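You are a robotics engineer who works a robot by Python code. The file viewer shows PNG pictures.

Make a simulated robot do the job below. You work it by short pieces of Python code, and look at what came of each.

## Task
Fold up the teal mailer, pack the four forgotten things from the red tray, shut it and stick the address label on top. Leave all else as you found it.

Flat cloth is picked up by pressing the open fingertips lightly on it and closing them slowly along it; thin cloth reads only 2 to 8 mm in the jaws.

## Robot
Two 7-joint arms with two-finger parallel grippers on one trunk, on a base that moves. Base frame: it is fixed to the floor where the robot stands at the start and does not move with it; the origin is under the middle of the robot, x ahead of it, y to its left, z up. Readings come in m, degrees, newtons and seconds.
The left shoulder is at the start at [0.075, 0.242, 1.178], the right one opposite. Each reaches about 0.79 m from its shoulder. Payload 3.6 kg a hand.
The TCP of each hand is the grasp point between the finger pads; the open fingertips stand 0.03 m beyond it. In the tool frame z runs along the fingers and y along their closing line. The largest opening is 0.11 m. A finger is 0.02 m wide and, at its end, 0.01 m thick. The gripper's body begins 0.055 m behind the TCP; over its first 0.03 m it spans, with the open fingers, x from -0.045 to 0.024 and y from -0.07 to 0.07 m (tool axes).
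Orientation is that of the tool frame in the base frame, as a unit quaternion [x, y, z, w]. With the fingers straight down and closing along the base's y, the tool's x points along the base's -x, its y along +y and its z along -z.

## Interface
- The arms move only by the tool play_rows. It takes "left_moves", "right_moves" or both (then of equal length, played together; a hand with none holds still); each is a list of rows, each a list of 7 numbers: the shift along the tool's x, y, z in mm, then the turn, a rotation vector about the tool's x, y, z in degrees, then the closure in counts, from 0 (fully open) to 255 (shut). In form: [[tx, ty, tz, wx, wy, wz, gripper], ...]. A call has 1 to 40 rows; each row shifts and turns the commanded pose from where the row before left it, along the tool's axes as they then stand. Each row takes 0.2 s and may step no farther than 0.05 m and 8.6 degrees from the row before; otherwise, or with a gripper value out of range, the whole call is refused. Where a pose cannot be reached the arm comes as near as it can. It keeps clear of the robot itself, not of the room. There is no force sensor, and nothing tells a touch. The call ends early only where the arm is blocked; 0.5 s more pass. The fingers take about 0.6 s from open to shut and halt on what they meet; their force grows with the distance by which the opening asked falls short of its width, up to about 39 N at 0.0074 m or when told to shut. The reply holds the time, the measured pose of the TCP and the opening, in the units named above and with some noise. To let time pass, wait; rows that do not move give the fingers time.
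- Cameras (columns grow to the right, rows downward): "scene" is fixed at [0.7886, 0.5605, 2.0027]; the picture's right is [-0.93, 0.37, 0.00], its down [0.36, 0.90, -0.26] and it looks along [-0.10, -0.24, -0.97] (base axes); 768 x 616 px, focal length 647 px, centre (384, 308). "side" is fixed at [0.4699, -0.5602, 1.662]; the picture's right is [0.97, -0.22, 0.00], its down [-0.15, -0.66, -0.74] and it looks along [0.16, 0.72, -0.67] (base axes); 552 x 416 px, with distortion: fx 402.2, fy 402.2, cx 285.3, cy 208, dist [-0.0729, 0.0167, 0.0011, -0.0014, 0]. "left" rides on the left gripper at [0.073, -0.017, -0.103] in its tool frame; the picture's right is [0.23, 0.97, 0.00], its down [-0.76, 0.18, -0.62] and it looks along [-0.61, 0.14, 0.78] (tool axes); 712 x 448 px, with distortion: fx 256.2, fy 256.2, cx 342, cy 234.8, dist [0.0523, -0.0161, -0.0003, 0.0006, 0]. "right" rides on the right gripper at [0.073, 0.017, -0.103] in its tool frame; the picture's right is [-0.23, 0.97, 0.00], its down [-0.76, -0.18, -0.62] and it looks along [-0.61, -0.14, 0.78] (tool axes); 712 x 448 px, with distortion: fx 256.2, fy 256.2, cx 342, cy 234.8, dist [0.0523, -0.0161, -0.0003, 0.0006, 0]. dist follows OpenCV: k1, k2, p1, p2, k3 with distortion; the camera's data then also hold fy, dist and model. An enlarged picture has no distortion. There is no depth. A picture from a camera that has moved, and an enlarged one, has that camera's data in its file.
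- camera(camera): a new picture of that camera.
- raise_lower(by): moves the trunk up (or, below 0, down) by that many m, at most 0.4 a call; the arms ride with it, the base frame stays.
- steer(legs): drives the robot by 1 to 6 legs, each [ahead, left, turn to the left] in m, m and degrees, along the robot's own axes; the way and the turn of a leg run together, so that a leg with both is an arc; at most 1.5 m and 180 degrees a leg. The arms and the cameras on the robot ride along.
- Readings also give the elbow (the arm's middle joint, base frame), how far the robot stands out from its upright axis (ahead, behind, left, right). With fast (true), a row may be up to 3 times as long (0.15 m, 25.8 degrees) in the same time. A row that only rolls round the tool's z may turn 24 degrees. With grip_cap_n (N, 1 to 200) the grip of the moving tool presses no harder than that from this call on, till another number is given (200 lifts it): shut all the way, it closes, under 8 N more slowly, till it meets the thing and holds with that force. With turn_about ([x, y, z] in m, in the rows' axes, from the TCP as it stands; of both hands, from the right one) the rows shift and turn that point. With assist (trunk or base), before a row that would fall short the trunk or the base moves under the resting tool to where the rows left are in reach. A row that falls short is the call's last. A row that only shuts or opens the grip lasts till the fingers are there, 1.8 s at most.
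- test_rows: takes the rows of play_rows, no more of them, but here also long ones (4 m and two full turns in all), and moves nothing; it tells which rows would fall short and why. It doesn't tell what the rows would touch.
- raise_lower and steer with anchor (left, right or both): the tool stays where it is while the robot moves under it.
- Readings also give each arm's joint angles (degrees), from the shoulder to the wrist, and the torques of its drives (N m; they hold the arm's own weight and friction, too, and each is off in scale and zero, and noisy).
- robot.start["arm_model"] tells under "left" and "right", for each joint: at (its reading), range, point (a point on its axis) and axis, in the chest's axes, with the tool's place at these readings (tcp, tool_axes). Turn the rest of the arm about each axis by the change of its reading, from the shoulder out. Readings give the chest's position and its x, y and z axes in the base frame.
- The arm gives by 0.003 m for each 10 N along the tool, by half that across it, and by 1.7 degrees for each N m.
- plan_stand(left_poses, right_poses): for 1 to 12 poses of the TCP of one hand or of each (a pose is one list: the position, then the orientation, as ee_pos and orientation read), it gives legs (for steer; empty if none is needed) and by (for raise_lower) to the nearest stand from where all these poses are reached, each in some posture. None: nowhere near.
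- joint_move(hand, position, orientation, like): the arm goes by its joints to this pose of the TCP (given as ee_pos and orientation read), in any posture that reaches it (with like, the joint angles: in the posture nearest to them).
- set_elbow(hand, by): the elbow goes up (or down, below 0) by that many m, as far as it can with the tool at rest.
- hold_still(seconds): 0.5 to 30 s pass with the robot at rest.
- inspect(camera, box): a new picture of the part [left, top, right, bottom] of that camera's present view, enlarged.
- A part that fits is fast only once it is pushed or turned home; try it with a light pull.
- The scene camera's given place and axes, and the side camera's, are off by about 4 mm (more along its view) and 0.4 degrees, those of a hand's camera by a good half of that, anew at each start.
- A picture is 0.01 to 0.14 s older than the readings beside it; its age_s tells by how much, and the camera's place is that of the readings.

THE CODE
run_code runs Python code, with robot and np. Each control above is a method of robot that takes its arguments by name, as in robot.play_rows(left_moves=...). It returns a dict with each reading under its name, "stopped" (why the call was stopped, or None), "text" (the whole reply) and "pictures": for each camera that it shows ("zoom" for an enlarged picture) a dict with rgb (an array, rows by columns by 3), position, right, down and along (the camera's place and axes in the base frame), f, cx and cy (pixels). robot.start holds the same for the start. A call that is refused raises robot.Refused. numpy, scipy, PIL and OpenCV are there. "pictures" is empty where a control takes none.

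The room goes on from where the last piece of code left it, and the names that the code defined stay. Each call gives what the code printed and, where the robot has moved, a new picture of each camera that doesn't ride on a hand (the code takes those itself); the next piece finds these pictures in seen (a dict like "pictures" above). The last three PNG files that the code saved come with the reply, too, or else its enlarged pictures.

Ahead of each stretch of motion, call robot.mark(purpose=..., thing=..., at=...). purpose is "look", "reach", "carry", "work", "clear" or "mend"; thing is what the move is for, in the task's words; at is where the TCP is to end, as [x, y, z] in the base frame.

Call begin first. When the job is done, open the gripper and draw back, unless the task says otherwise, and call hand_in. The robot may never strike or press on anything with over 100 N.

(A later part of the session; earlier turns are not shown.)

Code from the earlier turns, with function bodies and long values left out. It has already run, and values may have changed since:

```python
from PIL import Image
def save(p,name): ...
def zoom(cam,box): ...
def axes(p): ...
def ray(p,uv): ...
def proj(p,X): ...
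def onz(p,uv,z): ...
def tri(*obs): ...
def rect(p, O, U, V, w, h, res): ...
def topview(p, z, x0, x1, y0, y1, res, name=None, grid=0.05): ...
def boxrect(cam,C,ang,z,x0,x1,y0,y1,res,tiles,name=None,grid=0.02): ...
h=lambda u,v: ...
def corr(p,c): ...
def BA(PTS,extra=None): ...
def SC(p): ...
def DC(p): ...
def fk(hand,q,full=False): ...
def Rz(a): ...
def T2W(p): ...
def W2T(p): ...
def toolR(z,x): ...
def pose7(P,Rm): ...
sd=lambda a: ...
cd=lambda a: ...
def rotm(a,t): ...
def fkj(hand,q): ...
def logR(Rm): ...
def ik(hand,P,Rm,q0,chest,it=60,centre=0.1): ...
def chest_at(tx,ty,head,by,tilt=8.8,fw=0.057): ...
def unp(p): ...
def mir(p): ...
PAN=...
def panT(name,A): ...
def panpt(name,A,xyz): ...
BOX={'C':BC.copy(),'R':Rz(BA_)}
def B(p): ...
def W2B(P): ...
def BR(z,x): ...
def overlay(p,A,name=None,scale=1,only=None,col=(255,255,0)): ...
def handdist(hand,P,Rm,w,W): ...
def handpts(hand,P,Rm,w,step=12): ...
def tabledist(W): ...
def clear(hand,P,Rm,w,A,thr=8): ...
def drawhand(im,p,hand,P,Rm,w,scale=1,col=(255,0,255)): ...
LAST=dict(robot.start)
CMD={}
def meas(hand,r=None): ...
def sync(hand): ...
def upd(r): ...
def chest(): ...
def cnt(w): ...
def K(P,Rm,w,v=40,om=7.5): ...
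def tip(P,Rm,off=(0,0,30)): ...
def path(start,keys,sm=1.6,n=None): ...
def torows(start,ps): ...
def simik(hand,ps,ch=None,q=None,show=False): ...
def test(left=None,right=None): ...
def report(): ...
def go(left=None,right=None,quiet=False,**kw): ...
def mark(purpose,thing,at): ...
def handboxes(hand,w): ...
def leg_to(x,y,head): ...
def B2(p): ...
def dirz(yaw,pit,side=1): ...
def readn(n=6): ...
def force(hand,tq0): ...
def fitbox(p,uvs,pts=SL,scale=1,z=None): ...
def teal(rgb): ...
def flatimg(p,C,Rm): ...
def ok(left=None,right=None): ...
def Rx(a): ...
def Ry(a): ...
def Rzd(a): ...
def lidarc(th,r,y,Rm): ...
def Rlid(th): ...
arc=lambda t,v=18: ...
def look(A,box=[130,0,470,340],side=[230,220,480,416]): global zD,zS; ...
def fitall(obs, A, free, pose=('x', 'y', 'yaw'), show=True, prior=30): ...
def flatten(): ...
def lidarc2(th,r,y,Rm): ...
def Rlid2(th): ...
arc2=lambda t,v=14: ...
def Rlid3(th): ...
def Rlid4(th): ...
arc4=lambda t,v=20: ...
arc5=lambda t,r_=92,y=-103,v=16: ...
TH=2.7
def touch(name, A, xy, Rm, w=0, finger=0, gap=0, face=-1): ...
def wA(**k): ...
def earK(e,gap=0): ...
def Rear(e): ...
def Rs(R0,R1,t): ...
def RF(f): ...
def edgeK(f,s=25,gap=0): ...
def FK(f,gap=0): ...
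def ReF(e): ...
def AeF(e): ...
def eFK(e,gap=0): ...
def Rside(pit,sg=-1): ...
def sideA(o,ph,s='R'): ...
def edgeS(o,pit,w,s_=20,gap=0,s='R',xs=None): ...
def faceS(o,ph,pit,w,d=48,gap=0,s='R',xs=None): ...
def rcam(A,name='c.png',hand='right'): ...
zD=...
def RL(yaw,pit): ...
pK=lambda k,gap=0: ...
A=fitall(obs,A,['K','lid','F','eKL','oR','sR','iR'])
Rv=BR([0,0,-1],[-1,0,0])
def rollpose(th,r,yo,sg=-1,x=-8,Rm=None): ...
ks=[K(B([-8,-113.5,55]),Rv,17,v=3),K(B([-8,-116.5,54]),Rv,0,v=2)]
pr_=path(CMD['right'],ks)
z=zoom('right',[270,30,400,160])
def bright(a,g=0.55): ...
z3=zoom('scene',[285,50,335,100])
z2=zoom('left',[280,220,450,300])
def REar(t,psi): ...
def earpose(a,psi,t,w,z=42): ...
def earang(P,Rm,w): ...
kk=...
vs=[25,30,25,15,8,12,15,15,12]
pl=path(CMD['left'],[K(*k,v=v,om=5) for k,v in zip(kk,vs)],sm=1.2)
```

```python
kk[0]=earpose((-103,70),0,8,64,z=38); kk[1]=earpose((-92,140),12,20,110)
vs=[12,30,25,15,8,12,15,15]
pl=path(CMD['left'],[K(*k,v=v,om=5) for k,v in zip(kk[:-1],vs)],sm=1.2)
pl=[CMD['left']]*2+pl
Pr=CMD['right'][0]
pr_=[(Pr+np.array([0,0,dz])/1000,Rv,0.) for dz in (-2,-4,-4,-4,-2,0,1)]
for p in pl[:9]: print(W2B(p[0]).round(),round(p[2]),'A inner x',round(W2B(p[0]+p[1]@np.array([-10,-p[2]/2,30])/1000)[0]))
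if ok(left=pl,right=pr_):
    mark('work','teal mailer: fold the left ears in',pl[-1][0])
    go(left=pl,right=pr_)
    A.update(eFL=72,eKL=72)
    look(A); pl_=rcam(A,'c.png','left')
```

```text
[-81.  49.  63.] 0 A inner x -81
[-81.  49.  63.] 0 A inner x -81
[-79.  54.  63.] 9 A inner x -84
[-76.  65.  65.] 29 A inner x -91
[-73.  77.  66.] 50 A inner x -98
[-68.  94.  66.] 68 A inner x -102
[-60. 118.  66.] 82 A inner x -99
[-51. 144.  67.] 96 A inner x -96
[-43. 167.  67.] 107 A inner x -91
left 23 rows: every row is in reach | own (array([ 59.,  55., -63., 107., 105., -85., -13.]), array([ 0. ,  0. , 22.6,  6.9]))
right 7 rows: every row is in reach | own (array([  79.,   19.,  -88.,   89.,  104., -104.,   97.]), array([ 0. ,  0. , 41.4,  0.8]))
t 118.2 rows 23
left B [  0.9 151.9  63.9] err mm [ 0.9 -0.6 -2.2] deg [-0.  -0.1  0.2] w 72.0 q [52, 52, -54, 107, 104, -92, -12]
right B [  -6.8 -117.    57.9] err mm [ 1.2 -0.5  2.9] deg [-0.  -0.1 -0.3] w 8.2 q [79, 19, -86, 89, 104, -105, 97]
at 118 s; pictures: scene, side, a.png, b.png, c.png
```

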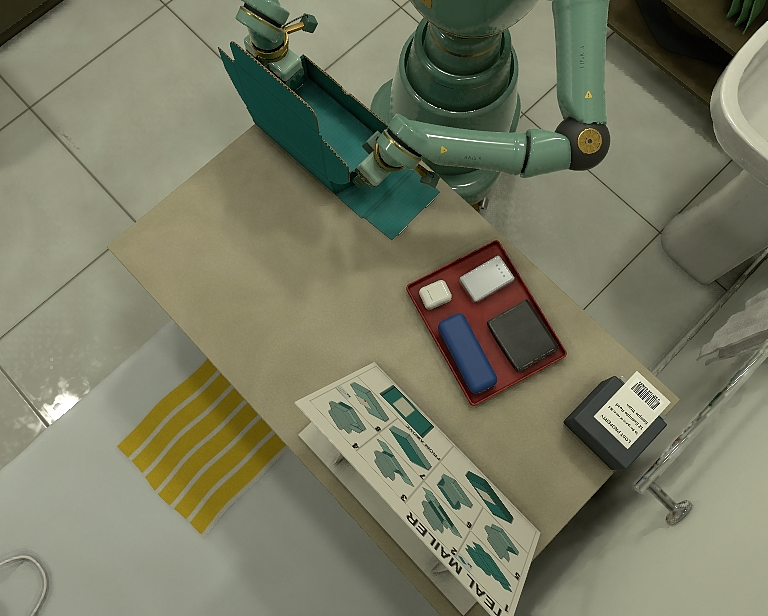

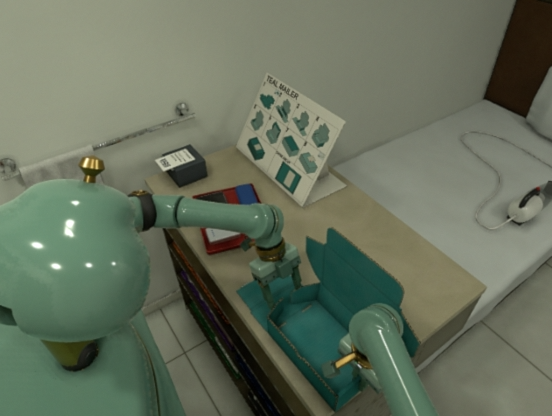

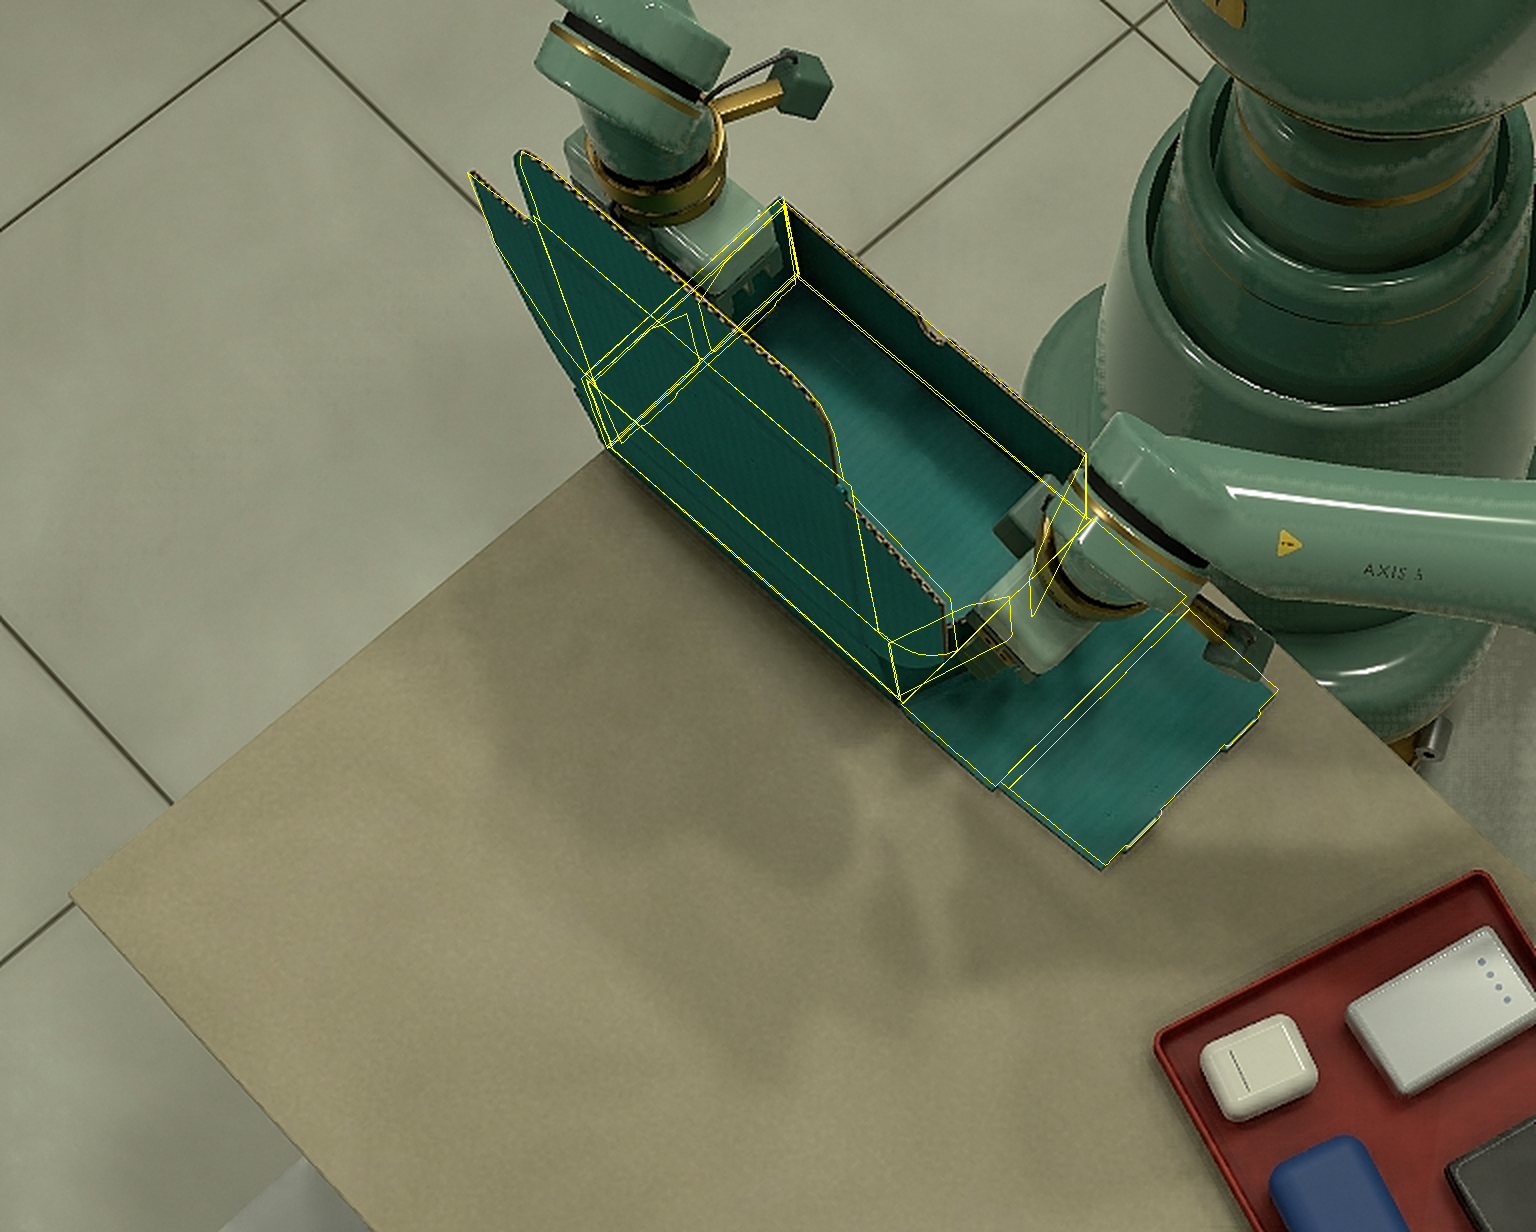

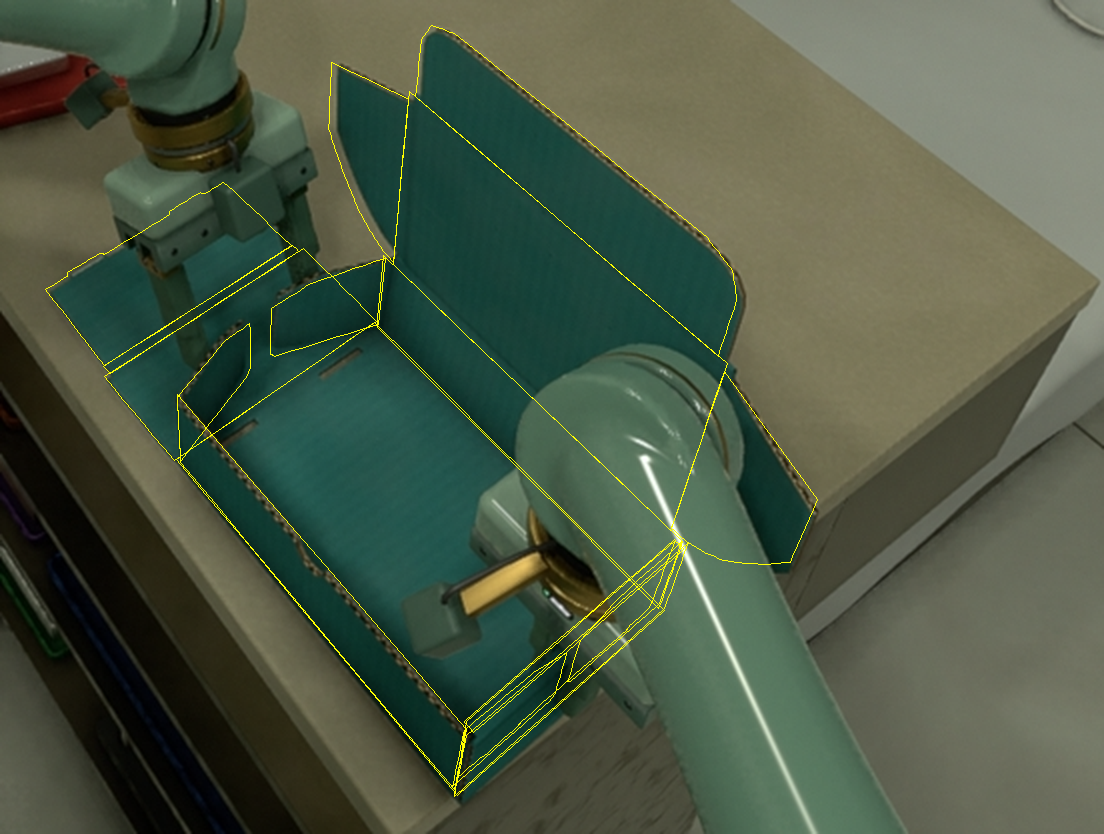

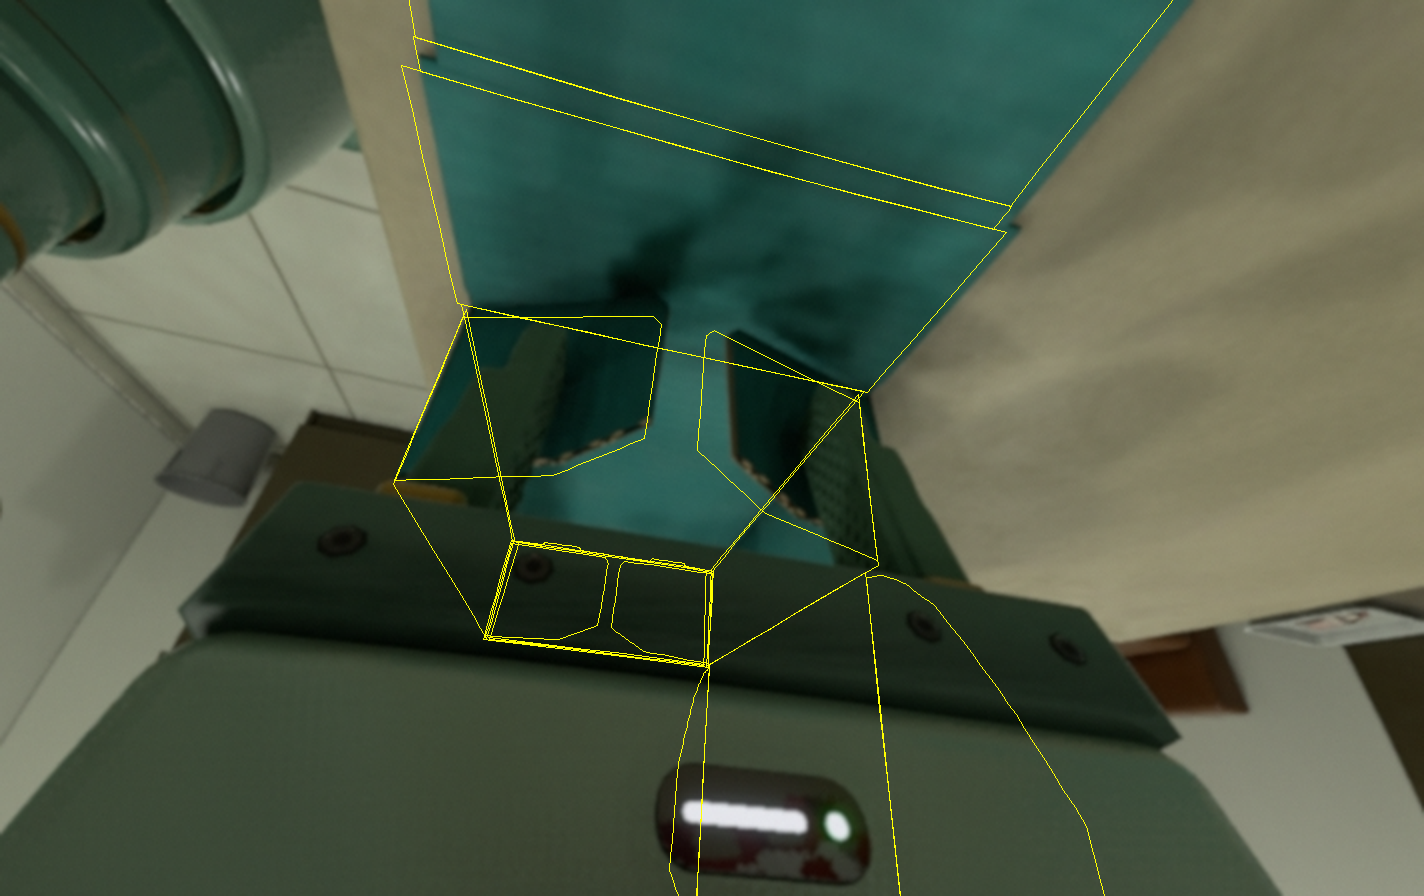

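```python
obs=[(zS,2,'iL',(-71,265.5,0),(1276,693)),(zS,2,'iL',(71,265.5,0),(1101,868)),(zS,2,'F',(-147.5,-115,-TH),(781,198)),(zD,2,'F',(-147.5,-115,-TH),(462,737)),
     (pl_,2,'oL',(-76.5,189.5,0),(423,59)),(pl_,2,'oL',(76.5,189.5,0),(1020,227)),
     (pl_,2,'eKL',(130,187,0),(733,458)),(pl_,2,'eKL',(84,187,0),(727,337)),(pl_,2,'eFL',(-130,187,0),(645,427)),(pl_,2,'eFL',(-84,187,0),(668,302))]
A=fitall(obs,A,['eKL','eFL'])
report(); print(earang(*meas('left'),72))
```

```text
pose {'x': 1.9, 'y': 2.5, 'yaw': -0.3} {'K': 89.5, 'wR': 4.0, 'lid': 0.5, 'eKL': 68.6, 'eKR': 90.0, 'F': 90.0, 'eFL': 65.3, 'eFR': 90.0, 'oR': 90.0, 'sR': 90.0, 'iR': 90.0} T [0.1084 0.1162 0.803 ] yaw 25.1 
res [[0.0, 4.0], [1.0, 4.0], [5.0, 5.0], [1.0, -10.0], [1.0, 5.0], [-3.0, 4.0], [-15.0, -14.0], [-3.0, -10.0], [6.0, -6.0], [-0.0, 2.0]]
left B [ -2.6 150.4  63.9] err mm [ 0.9 -0.6 -2.2] deg [-0.  -0.1  0.2] w 72.0 q [52, 52, -54, 107, 104, -92, -12]
right B [  -9.  -118.5   57.9] err mm [ 1.2 -0.5  2.9] deg [-0.  -0.1 -0.3] w 8.2 q [79, 19, -86, 89, 104, -105, 97]
[73, 41, 74, 45]
at 118 s; pictures: none, as the robot has not moved
```

```python
BOX['C']=B([0,-2.5,0])
kf=earpose((-37,70),0,20,74,z=44)
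pl=path(CMD['left'],[K(*earpose((-37,85),0,20,74,z=44),v=15),K(*kf,v=7)],sm=1.2)
for p in pl: print(W2B(p[0]).round(),round(p[2]),earang(*p),clear('left',*p,wA(eFL=0,eKL=0),9)[:0])
pl=[(p[0],p[1],72.) for p in pl]
if ok(left=pl):
    mark('work','teal mailer: fold the left ears in',pl[-1][0])
    go(left=pl)
    A.update(eFL=145,eKL=145)
    look(A); pr=rcam(A,'c.png','right'); print(earang(*meas('left'),72))
```

```text
[ -3. 148.  66.] 72 [76, 39, 77, 45] []
[ -2. 134.  67.] 73 [98, 28, 96, 32] []
[ -1. 120.  68.] 73 [122, 32, 120, 34] []
[ -0. 107.  69.] 74 [137, 40, 137, 41] []
[-0. 99. 69.] 74 [144, 47, 144, 47] []
[ 0. 92. 69.] 74 [148, 52, 148, 52] []
[-0. 90. 69.] 74 [150, 54, 150, 54] []
left 7 rows: every row is in reach | own (array([ 59.,  43., -62., 105., 101., -94.,  -2.]), array([ 0. ,  0. , 36.6,  2.4]))
t 120.1 rows 7
left B [ 1.7 91.2 67.5] err mm [ 1.7  1.6 -1.3] deg [-0.1 -0.1  0.3] w 71.9 q [57, 42, -59, 105, 100, -96, -2]
right B [  -8.9 -116.1   57.9] err mm [ 1.3 -0.6  2.9] deg [ 0.1 -0.2 -0.4] w 8.2 q [79, 19, -86, 89, 104, -105, 97]
[146, 54, 149, 52]
at 120 s; pictures: scene, side, a.png, b.png, c.png
```

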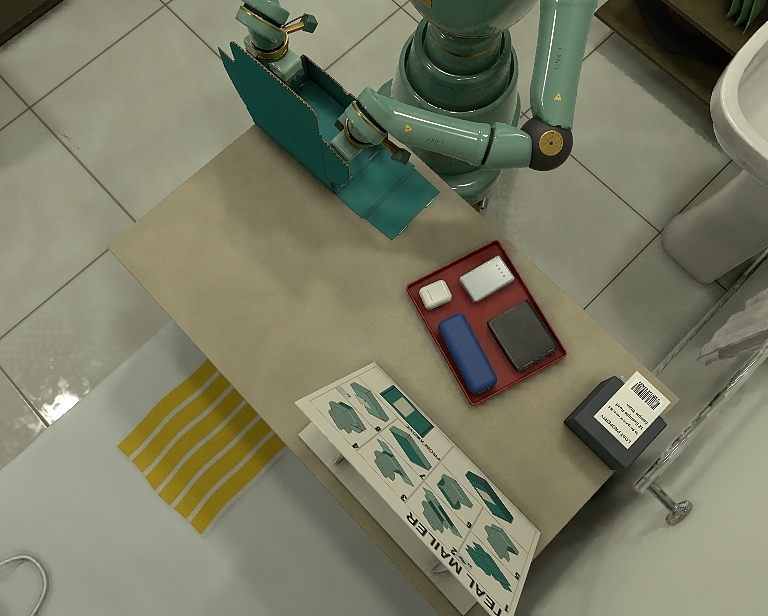

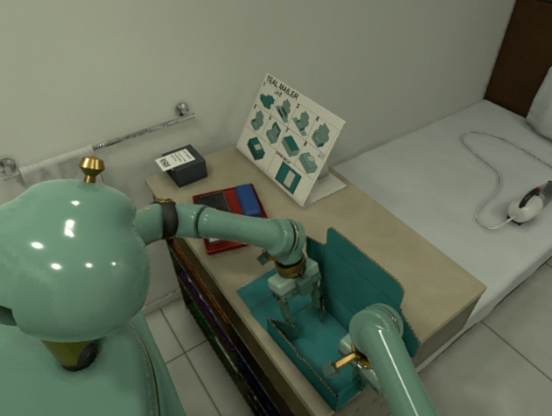

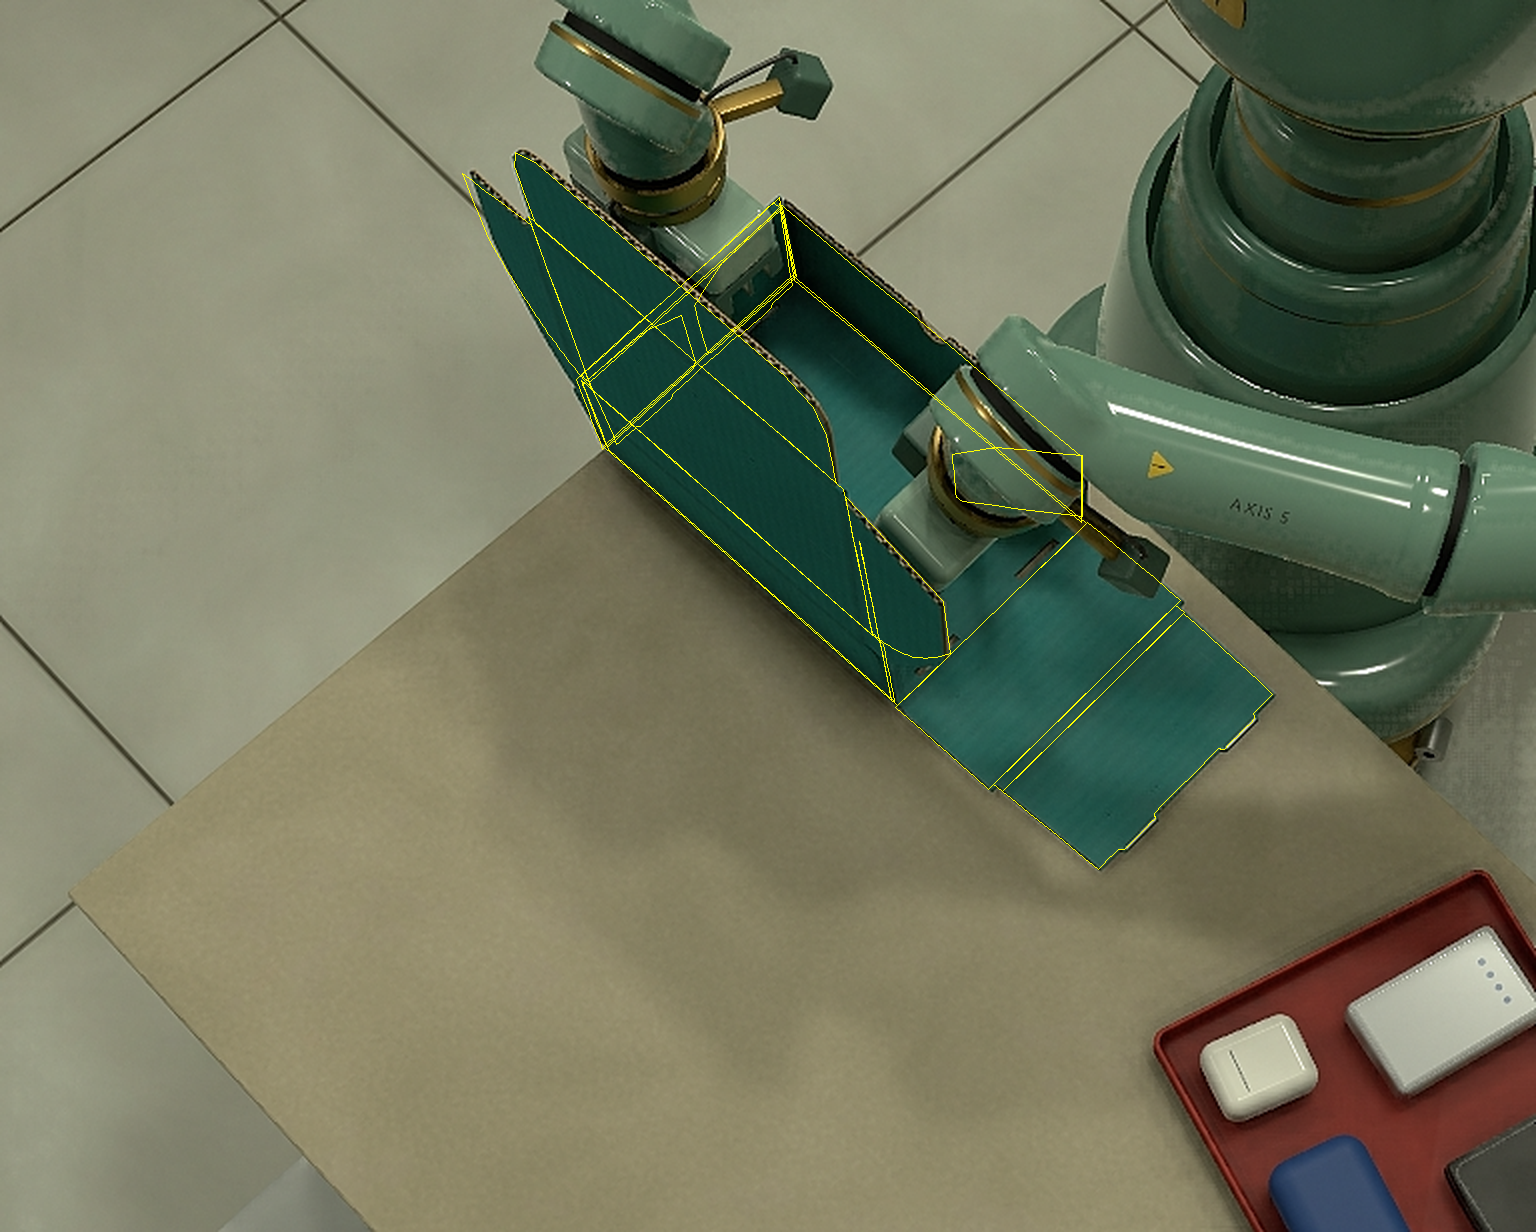

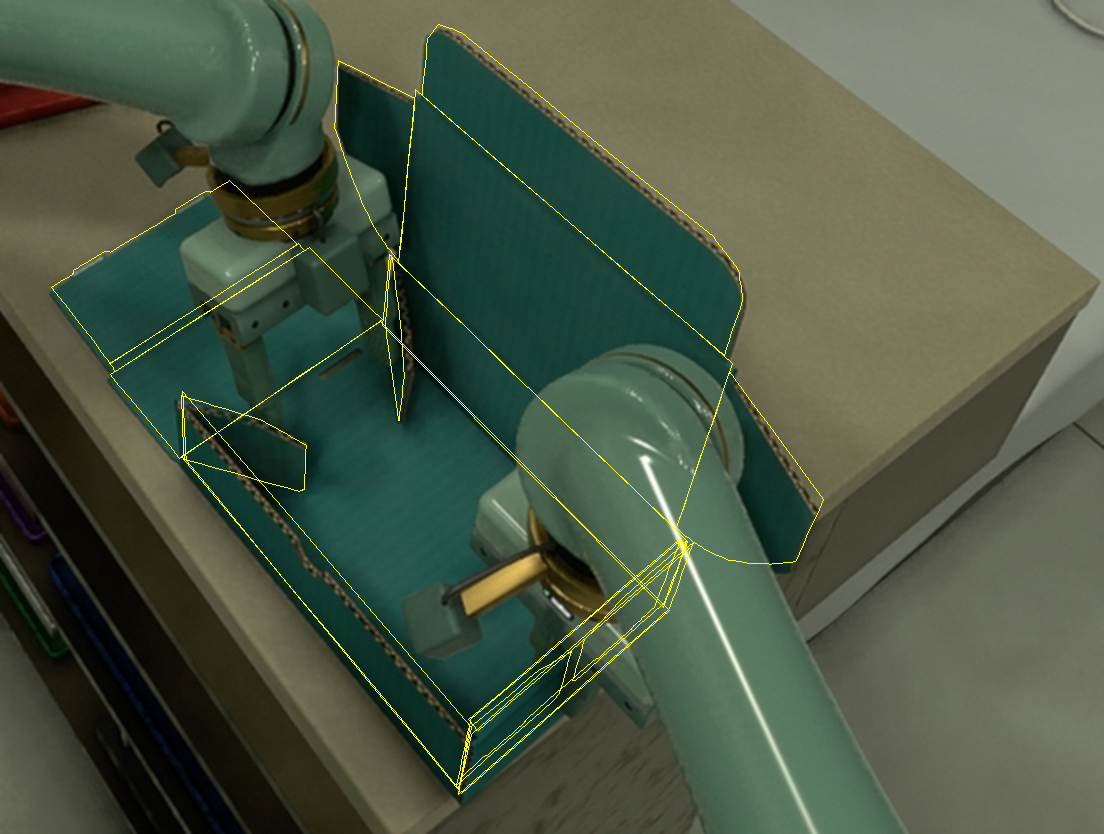

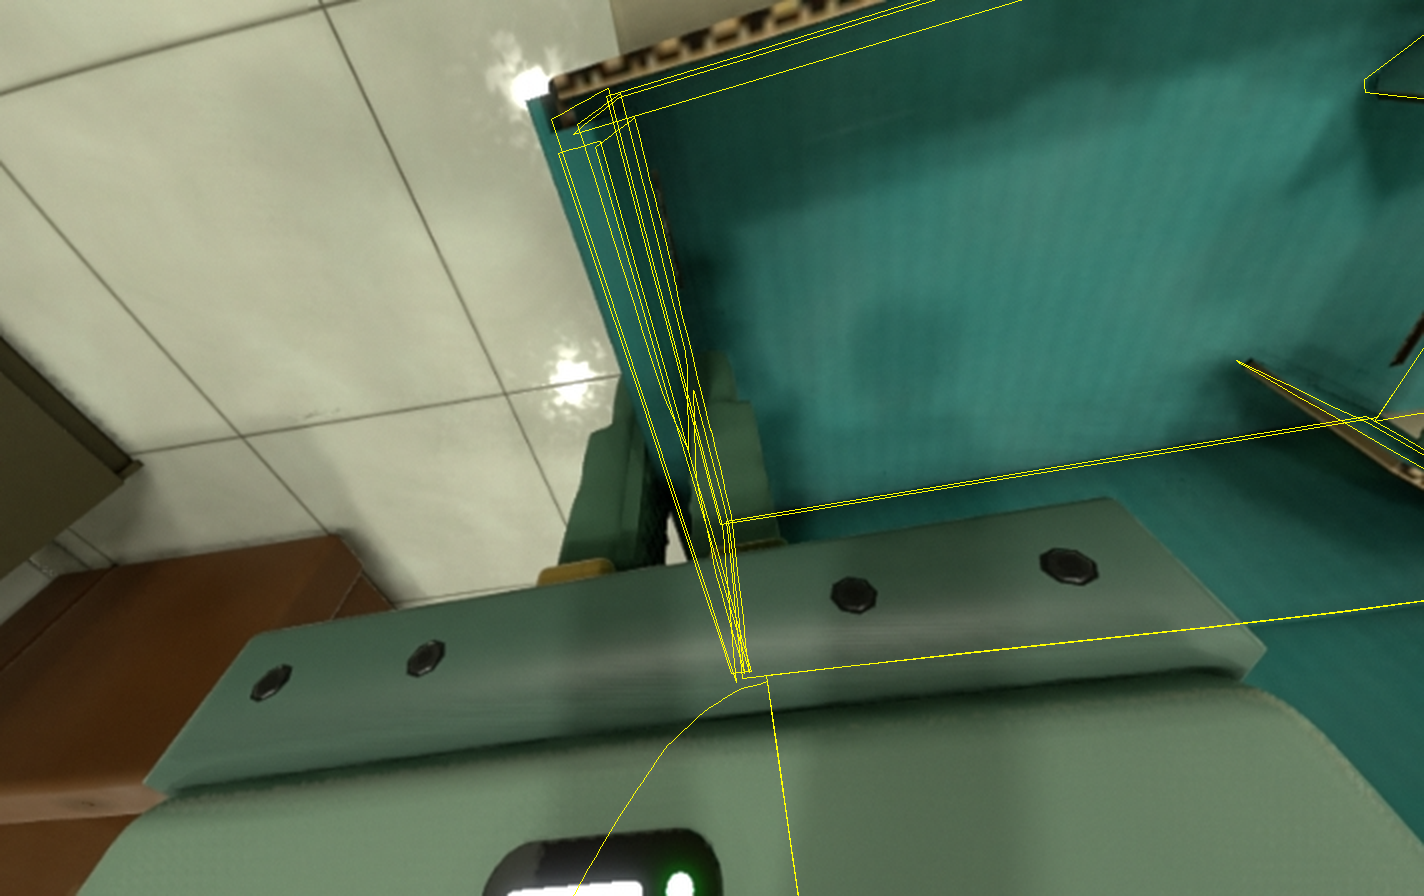

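```python
A.update(eFL=85,eKL=85,F=88.5)
BOX0={k:v.copy() for k,v in BOX.items()}
G0=meas('right')   # grip on the right wall, box flat
def boxtilt(a,lift=0):
    piv=BOX0['C']+BOX0['R']@np.array([0,-120.7,-2.7])/1000;Rw=BOX0['R']@Rx(a)@BOX0['R'].T
    return Rw,piv-Rw@piv+np.array([0,0,lift/1000])
def gripT(a,lift=0):
    Rw,t=boxtilt(a,lift);return Rw@G0[0]+t,Rw@G0[1],0.
def edgeP(E,pit,s_,w=0,gap=0,x=-8):
    Rm=Rside(pit,1);return B([x,E[0],E[1]])-Rm@np.array([0,-(w/2+10+gap),30-s_])/1000,Rm,w
Rr=Rside(37,1);R0_=CMD['left'][1]
Et=(-120.7+386.2*cd(11),-2.7+386.2*sd(11)+2)
ks=[K(*earpose((-36,135),0,20,72,z=44),v=13),K(B([0,200,75]),Rs(R0_,Rr,0.25),50,v=30),K(B([-6,300,85]),Rs(R0_,Rr,0.7),10,v=30),K(*edgeP((Et[0]+42,Et[1]),37,17,gap=5),v=20)]
pl=path(CMD['left'],ks,sm=1.4)
tipy=[W2B(p[0]+p[1]@np.array([0,0,.03]))[1] for p in pl]
i0=next(i for i,y in enumerate(tipy) if y>283)
pr_=[CMD['right']]*i0+path(CMD['right'],[K(*gripT(0.5,1),v=4),K(*gripT(11,2),om=2.5)],sm=1.2)
n=max(len(pl),len(pr_)-1);pl+= [pl[-1]]*(n-len(pl))
pl+=path(pl[-1],[K(*edgeP(Et,37,17,gap=5),v=16)],sm=1.2)
for i,p in enumerate(pl):
    hp=W2B(handpts('left',*p));print(i,W2B(p[0]).round(),round(p[2]),'tip',W2B(p[0]+p[1]@np.array([0,0,.03])).round(),'low',hp[hp[:,2].argmin()].round(),clear('left',*p,A,9) if 4<i<i0+1 else '')
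print(i0,len(pr_));ok(left=pl,right=pr_)
```

```text
0 [ 0. 94. 69.] 72 tip [ 0. 84. 41.] low [36. 93. 37.] 
1 [ -0. 105.  69.] 72 tip [-0. 95. 41.] low [ 36. 104.  37.] 
2 [  0. 118.  69.] 72 tip [ -0. 107.  41.] low [ 36. 117.  37.] 
3 [ -0. 130.  69.] 72 tip [ -0. 120.  41.] low [ 36. 129.  37.] 
4 [  0. 142.  69.] 72 tip [ -0. 132.  41.] low [ 36. 141.  37.] 
5 [  0. 155.  69.] 71 tip [ -0. 145.  41.] low [ 45. 155.  37.] []
6 [  0. 168.  71.] 65 tip [ -1. 157.  43.] low [ 40. 170.  36.] []
7 [  0. 182.  73.] 59 tip [ -2. 170.  45.] low [ 34. 186.  36.] []
8 [ -0. 196.  74.] 52 tip [ -3. 183.  48.] low [ 28. 201.  36.] []
9 [ -1. 212.  76.] 45 tip [ -4. 197.  50.] low [ 21. 216.  36.] []
10 [ -2. 228.  78.] 39 tip [ -5. 212.  53.] low [ 14. 232.  38.] []
11 [ -3. 245.  80.] 32 tip [ -6. 228.  55.] low [  7. 247.  40.] []
12 [ -4. 262.  81.] 25 tip [ -7. 244.  58.] low [  1. 262.  43.] []
13 [ -5. 279.  83.] 19 tip [ -8. 259.  60.] low [ -5. 275.  46.] []
14 [ -6. 294.  84.] 12 tip [ -9. 274.  62.] low [-10. 288.  49.] []
15 [ -6. 304.  82.] 8 tip [ -9. 282.  61.] low [-13. 294.  49.] []
16 [ -7. 309.  78.] 6 tip [ -9. 286.  58.] low [-15. 297.  47.] []
17 [ -7. 314.  74.] 3 tip [ -9. 290.  55.] low [-17. 299.  45.] 
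18 [ -8. 318.  70.] 1 tip [ -8. 294.  52.] low [-18. 301.  43.] 
19 [ -8. 320.  69.] 0 tip [ -8. 296.  51.] low [  2. 302.  43.] 
20 [ -8. 320.  69.] 0 tip [ -8. 296.  51.] low [  2. 302.  43.] 
21 [ -8. 320.  69.] 0 tip [ -8. 296.  51.] low [  2. 302.  43.] 
22 [ -8. 314.  69.] 0 tip [ -8. 290.  51.] low [  2. 296.  43.] 
23 [ -8. 299.  69.] 0 tip [ -8. 275.  51.] low [  2. 281.  43.] 
24 [ -8. 284.  69.] 0 tip [ -8. 260.  51.] low [  2. 266.  43.] 
25 [ -8. 278.  69.] 0 tip [ -8. 254.  51.] low [  2. 260.  43.] 
16 23
left 26 rows: every row is in reach | own (array([ 21.,  59., -18.,  89., 140., -91.,  33.]), array([ 0. ,  0. , 12.2,  4.5]))
right 23 rows: every row is in reach | own (array([ 75.,  26., -82.,  93., 103., -95.,  87.]), array([ 0. ,  0. , 41.4,  2. ]))
at 120 s; pictures: scene, side
```

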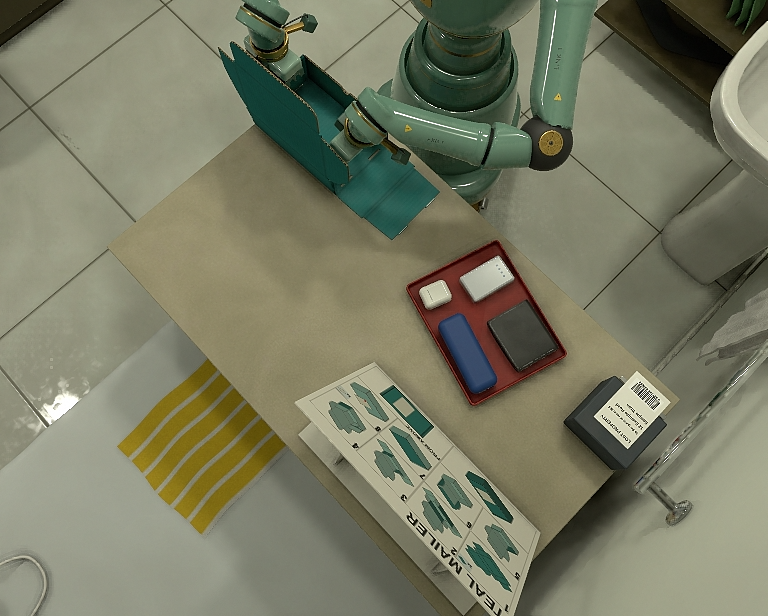

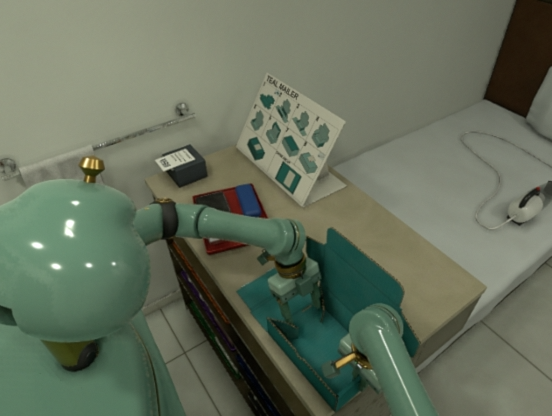

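```python
pl=pl[:22]
mark('reach','teal mailer: left side flap',pl[-1][0])
go(left=pl,right=pr_)
Rw,t=boxtilt(11,2);BOX['C']=Rw@BOX0['C']+t;BOX['R']=Rw@BOX0['R']
look(A); pl_=rcam(A,'c.png','left')
```

```text
t 125.2 rows 23
left B [ -8.6 319.4  67. ] err mm [-0.6 -0.4 -1.8] deg [ 0.1 -0.1  0.5] w 0.0 q [39, 73, -51, 83, 157, -80, 14]
right B [  -7.6 -126.5   60.3] err mm [1.3 1.3 0.6] deg [-0.1 -0.1  0.1] w 8.2 q [74, 25, -80, 93, 102, -97, 88]
at 125 s; pictures: scene, side, a.png, b.png, c.png
```

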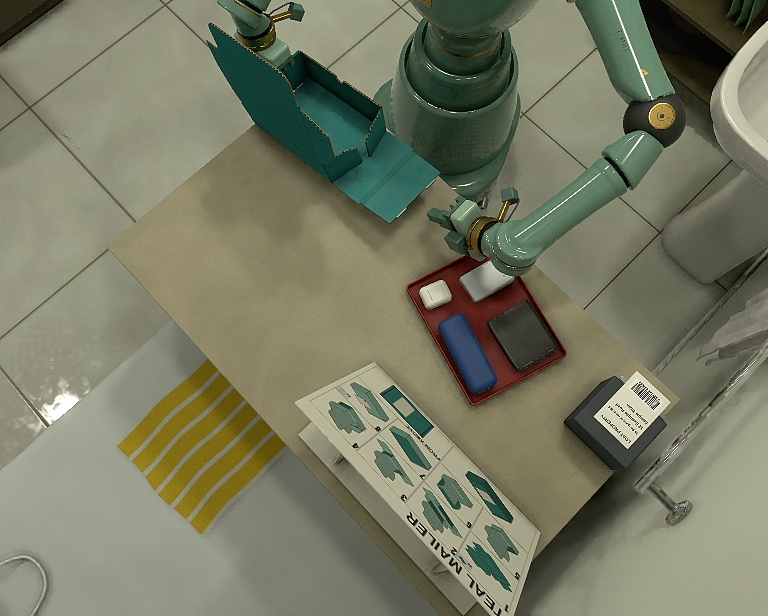

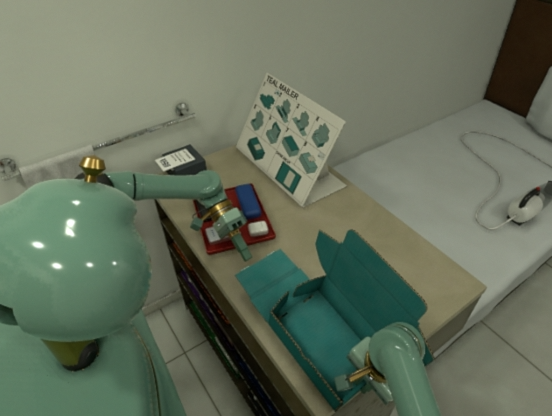

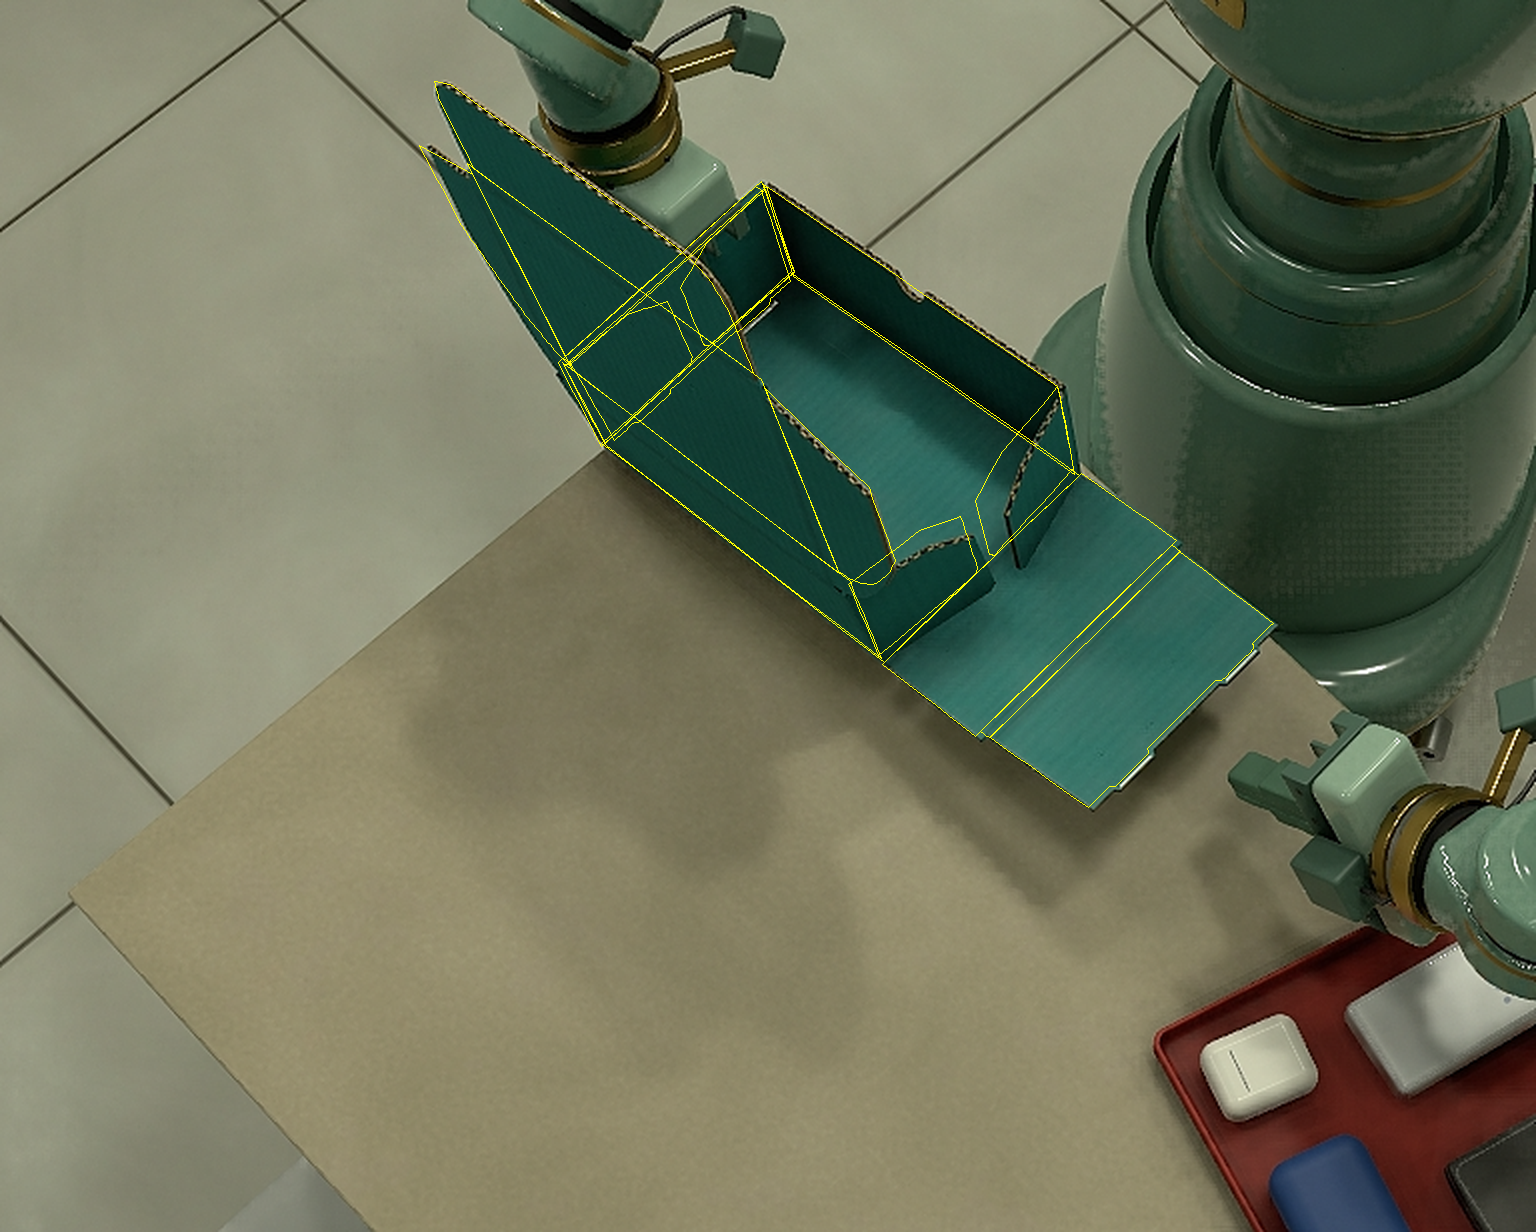

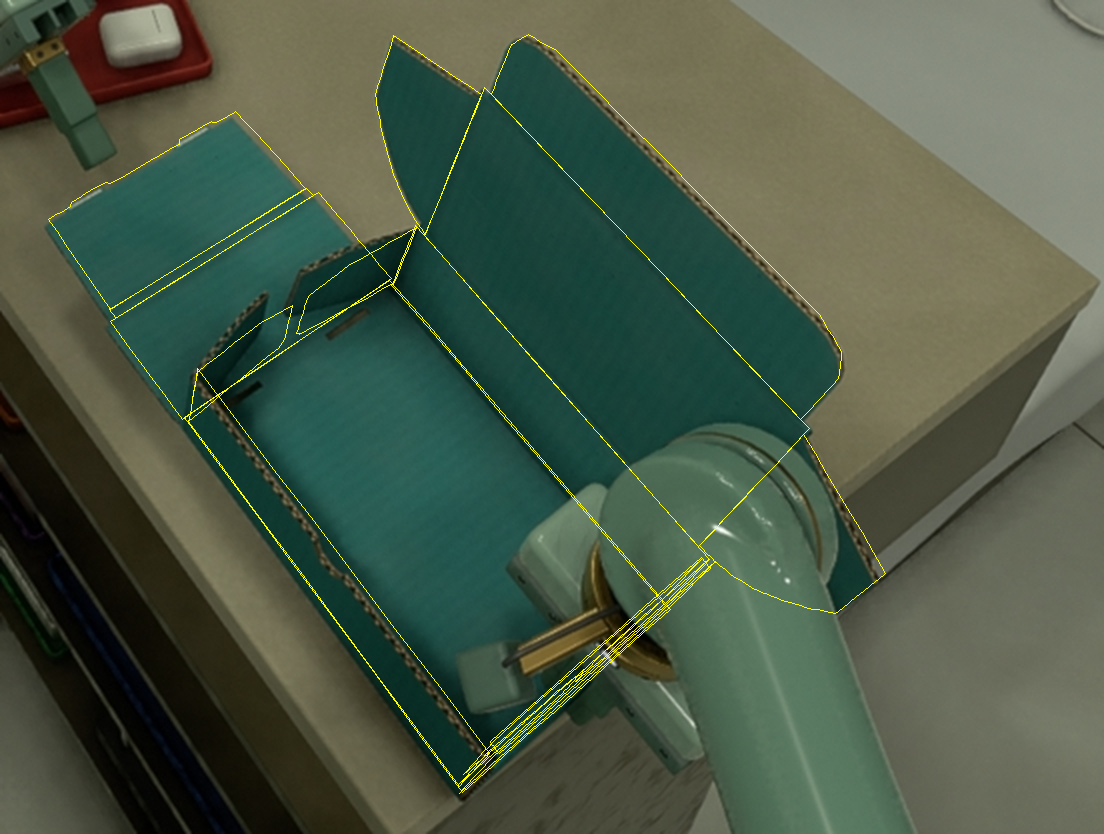

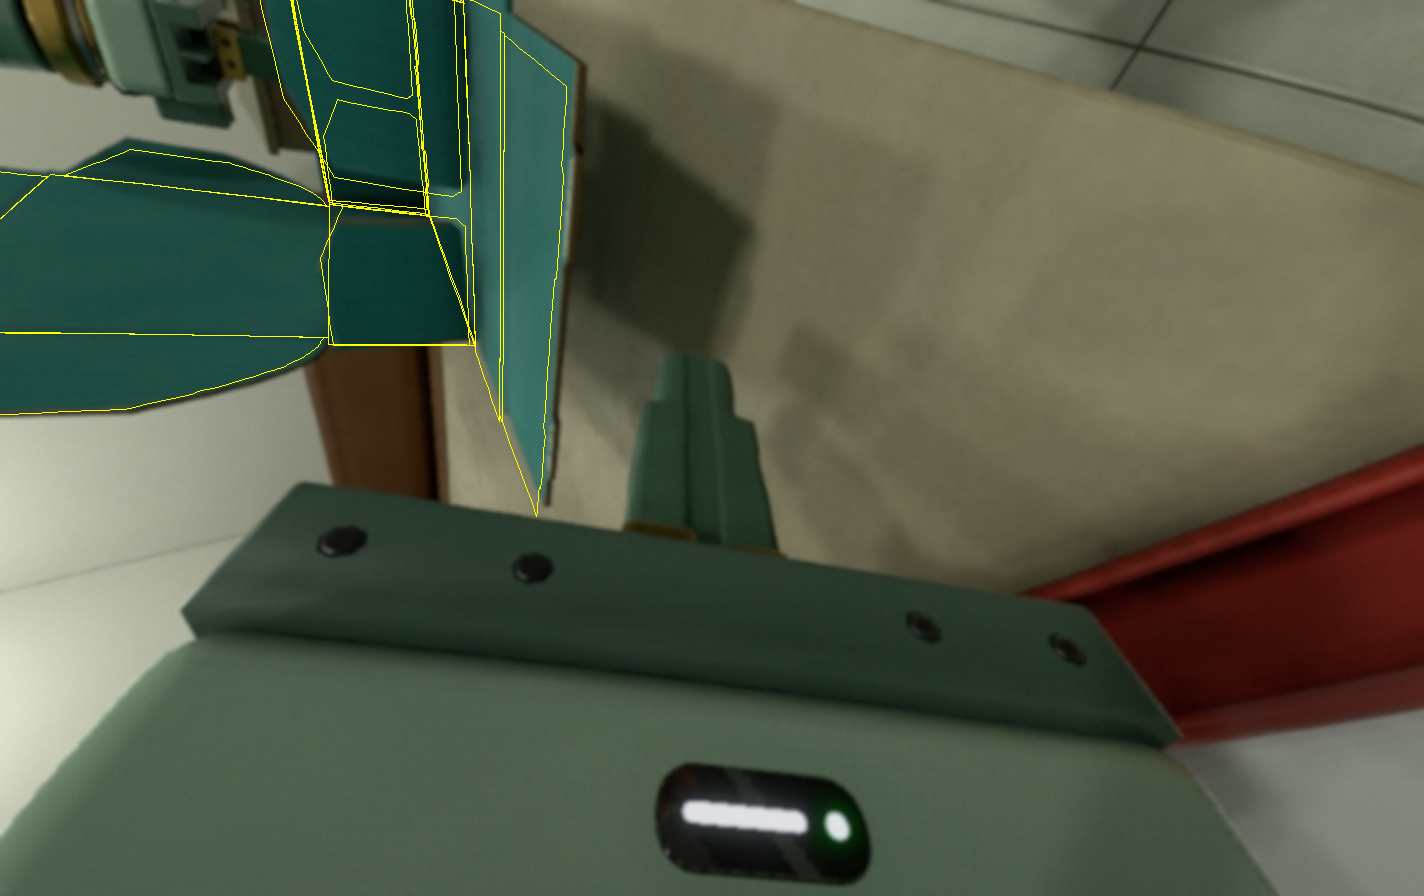

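```python
A.update(eFL=67,eKL=73)
BOX['C']=BOX0['C'].copy();BOX['R']=BOX0['R'].copy()
def tipP(y,z,pit,w=0,x=-8):
    Rm=Rside(pit,1);return B([x,y,z])-Rm@np.array([0,-(w/2+10),30])/1000,Rm,w
p1=path(CMD['left'],[K(*edgeP(Et,37,17,gap=4),v=16)],sm=1.0)[:-1]
p2=path(p1[-1],[K(*tipP(243,62,37),v=5),K(*tipP(230,60,37),v=3.2),K(*tipP(205,67,38),v=9),K(*tipP(185,77,42),v=8)],sm=1.2)
pl=p1+p2
Pdown=(G0[0]+np.array([0,0,-.001]),G0[1],0.)
pr_=[CMD['right']]*len(p1)+path(CMD['right'],[K(*gripT(0.5,1),om=2.6),K(*Pdown,v=3)],sm=1.0)
for i,p in enumerate(pl): print(i,W2B(p[0]+p[1]@np.array([0,-10,30])/1000).round(),W2B(pr_[min(i,len(pr_)-1)][0]).round(1))
if ok(left=pl,right=pr_):
    mark('work','teal mailer: raise the left side wall',pl[-1][0])
    go(left=pl,right=pr_)
    A.update(oL=38,sL=15,iL=15,eFL=80,eKL=80)
    look(A); pl_=rcam(A,'c.png','left')
```

```text
0 [ -8. 283.  59.] [  -8.9 -127.8   59.7]
1 [ -8. 269.  59.] [  -8.9 -127.8   59.7]
2 [ -8. 254.  59.] [  -8.9 -127.8   59.7]
3 [ -8. 252.  60.] [  -8.9 -126.5   59.6]
4 [ -8. 248.  61.] [  -8.9 -123.9   59.4]
5 [ -8. 243.  62.] [  -8.9 -121.2   59.2]
6 [ -8. 240.  62.] [  -8.9 -118.6   59.1]
7 [ -8. 237.  61.] [  -8.9 -116.5   58.1]
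8 [ -8. 234.  61.] [  -8.9 -116.1   56.9]
9 [ -8. 230.  60.] [  -8.9 -116.1   56.9]
10 [ -8. 224.  62.] [  -8.9 -116.1   56.9]
11 [ -8. 215.  64.] [  -8.9 -116.1   56.9]
12 [ -8. 207.  66.] [  -8.9 -116.1   56.9]
13 [ -8. 200.  69.] [  -8.9 -116.1   56.9]
14 [ -8. 194.  73.] [  -8.9 -116.1   56.9]
15 [ -8. 188.  76.] [  -8.9 -116.1   56.9]
16 [ -8. 185.  77.] [  -8.9 -116.1   56.9]
left 17 rows: every row is in reach | own (array([ 25.,  56., -21., 101., 127., -88.,  48.]), array([0. , 0. , 9. , 4.2]))
right 9 rows: every row is in reach | own (array([  79.,   19.,  -88.,   89.,  104., -104.,   97.]), array([ 0. ,  0. , 41.6,  2.2]))
t 129.0 rows 17
left B [ -6.9 214.1  88. ] err mm [ 1.1  0.2 -1.6] deg [ 0.2 -0.4  0.4] w 0.0 q [46, 69, -54, 100, 135, -67, 34]
right B [  -7.8 -115.    58.7] err mm [1.1 1.1 1.8] deg [-0.  -0.2 -0.4] w 8.2 q [79, 19, -86, 90, 104, -105, 98]
at 129 s; pictures: scene, side, a.png, b.png, c.png
```

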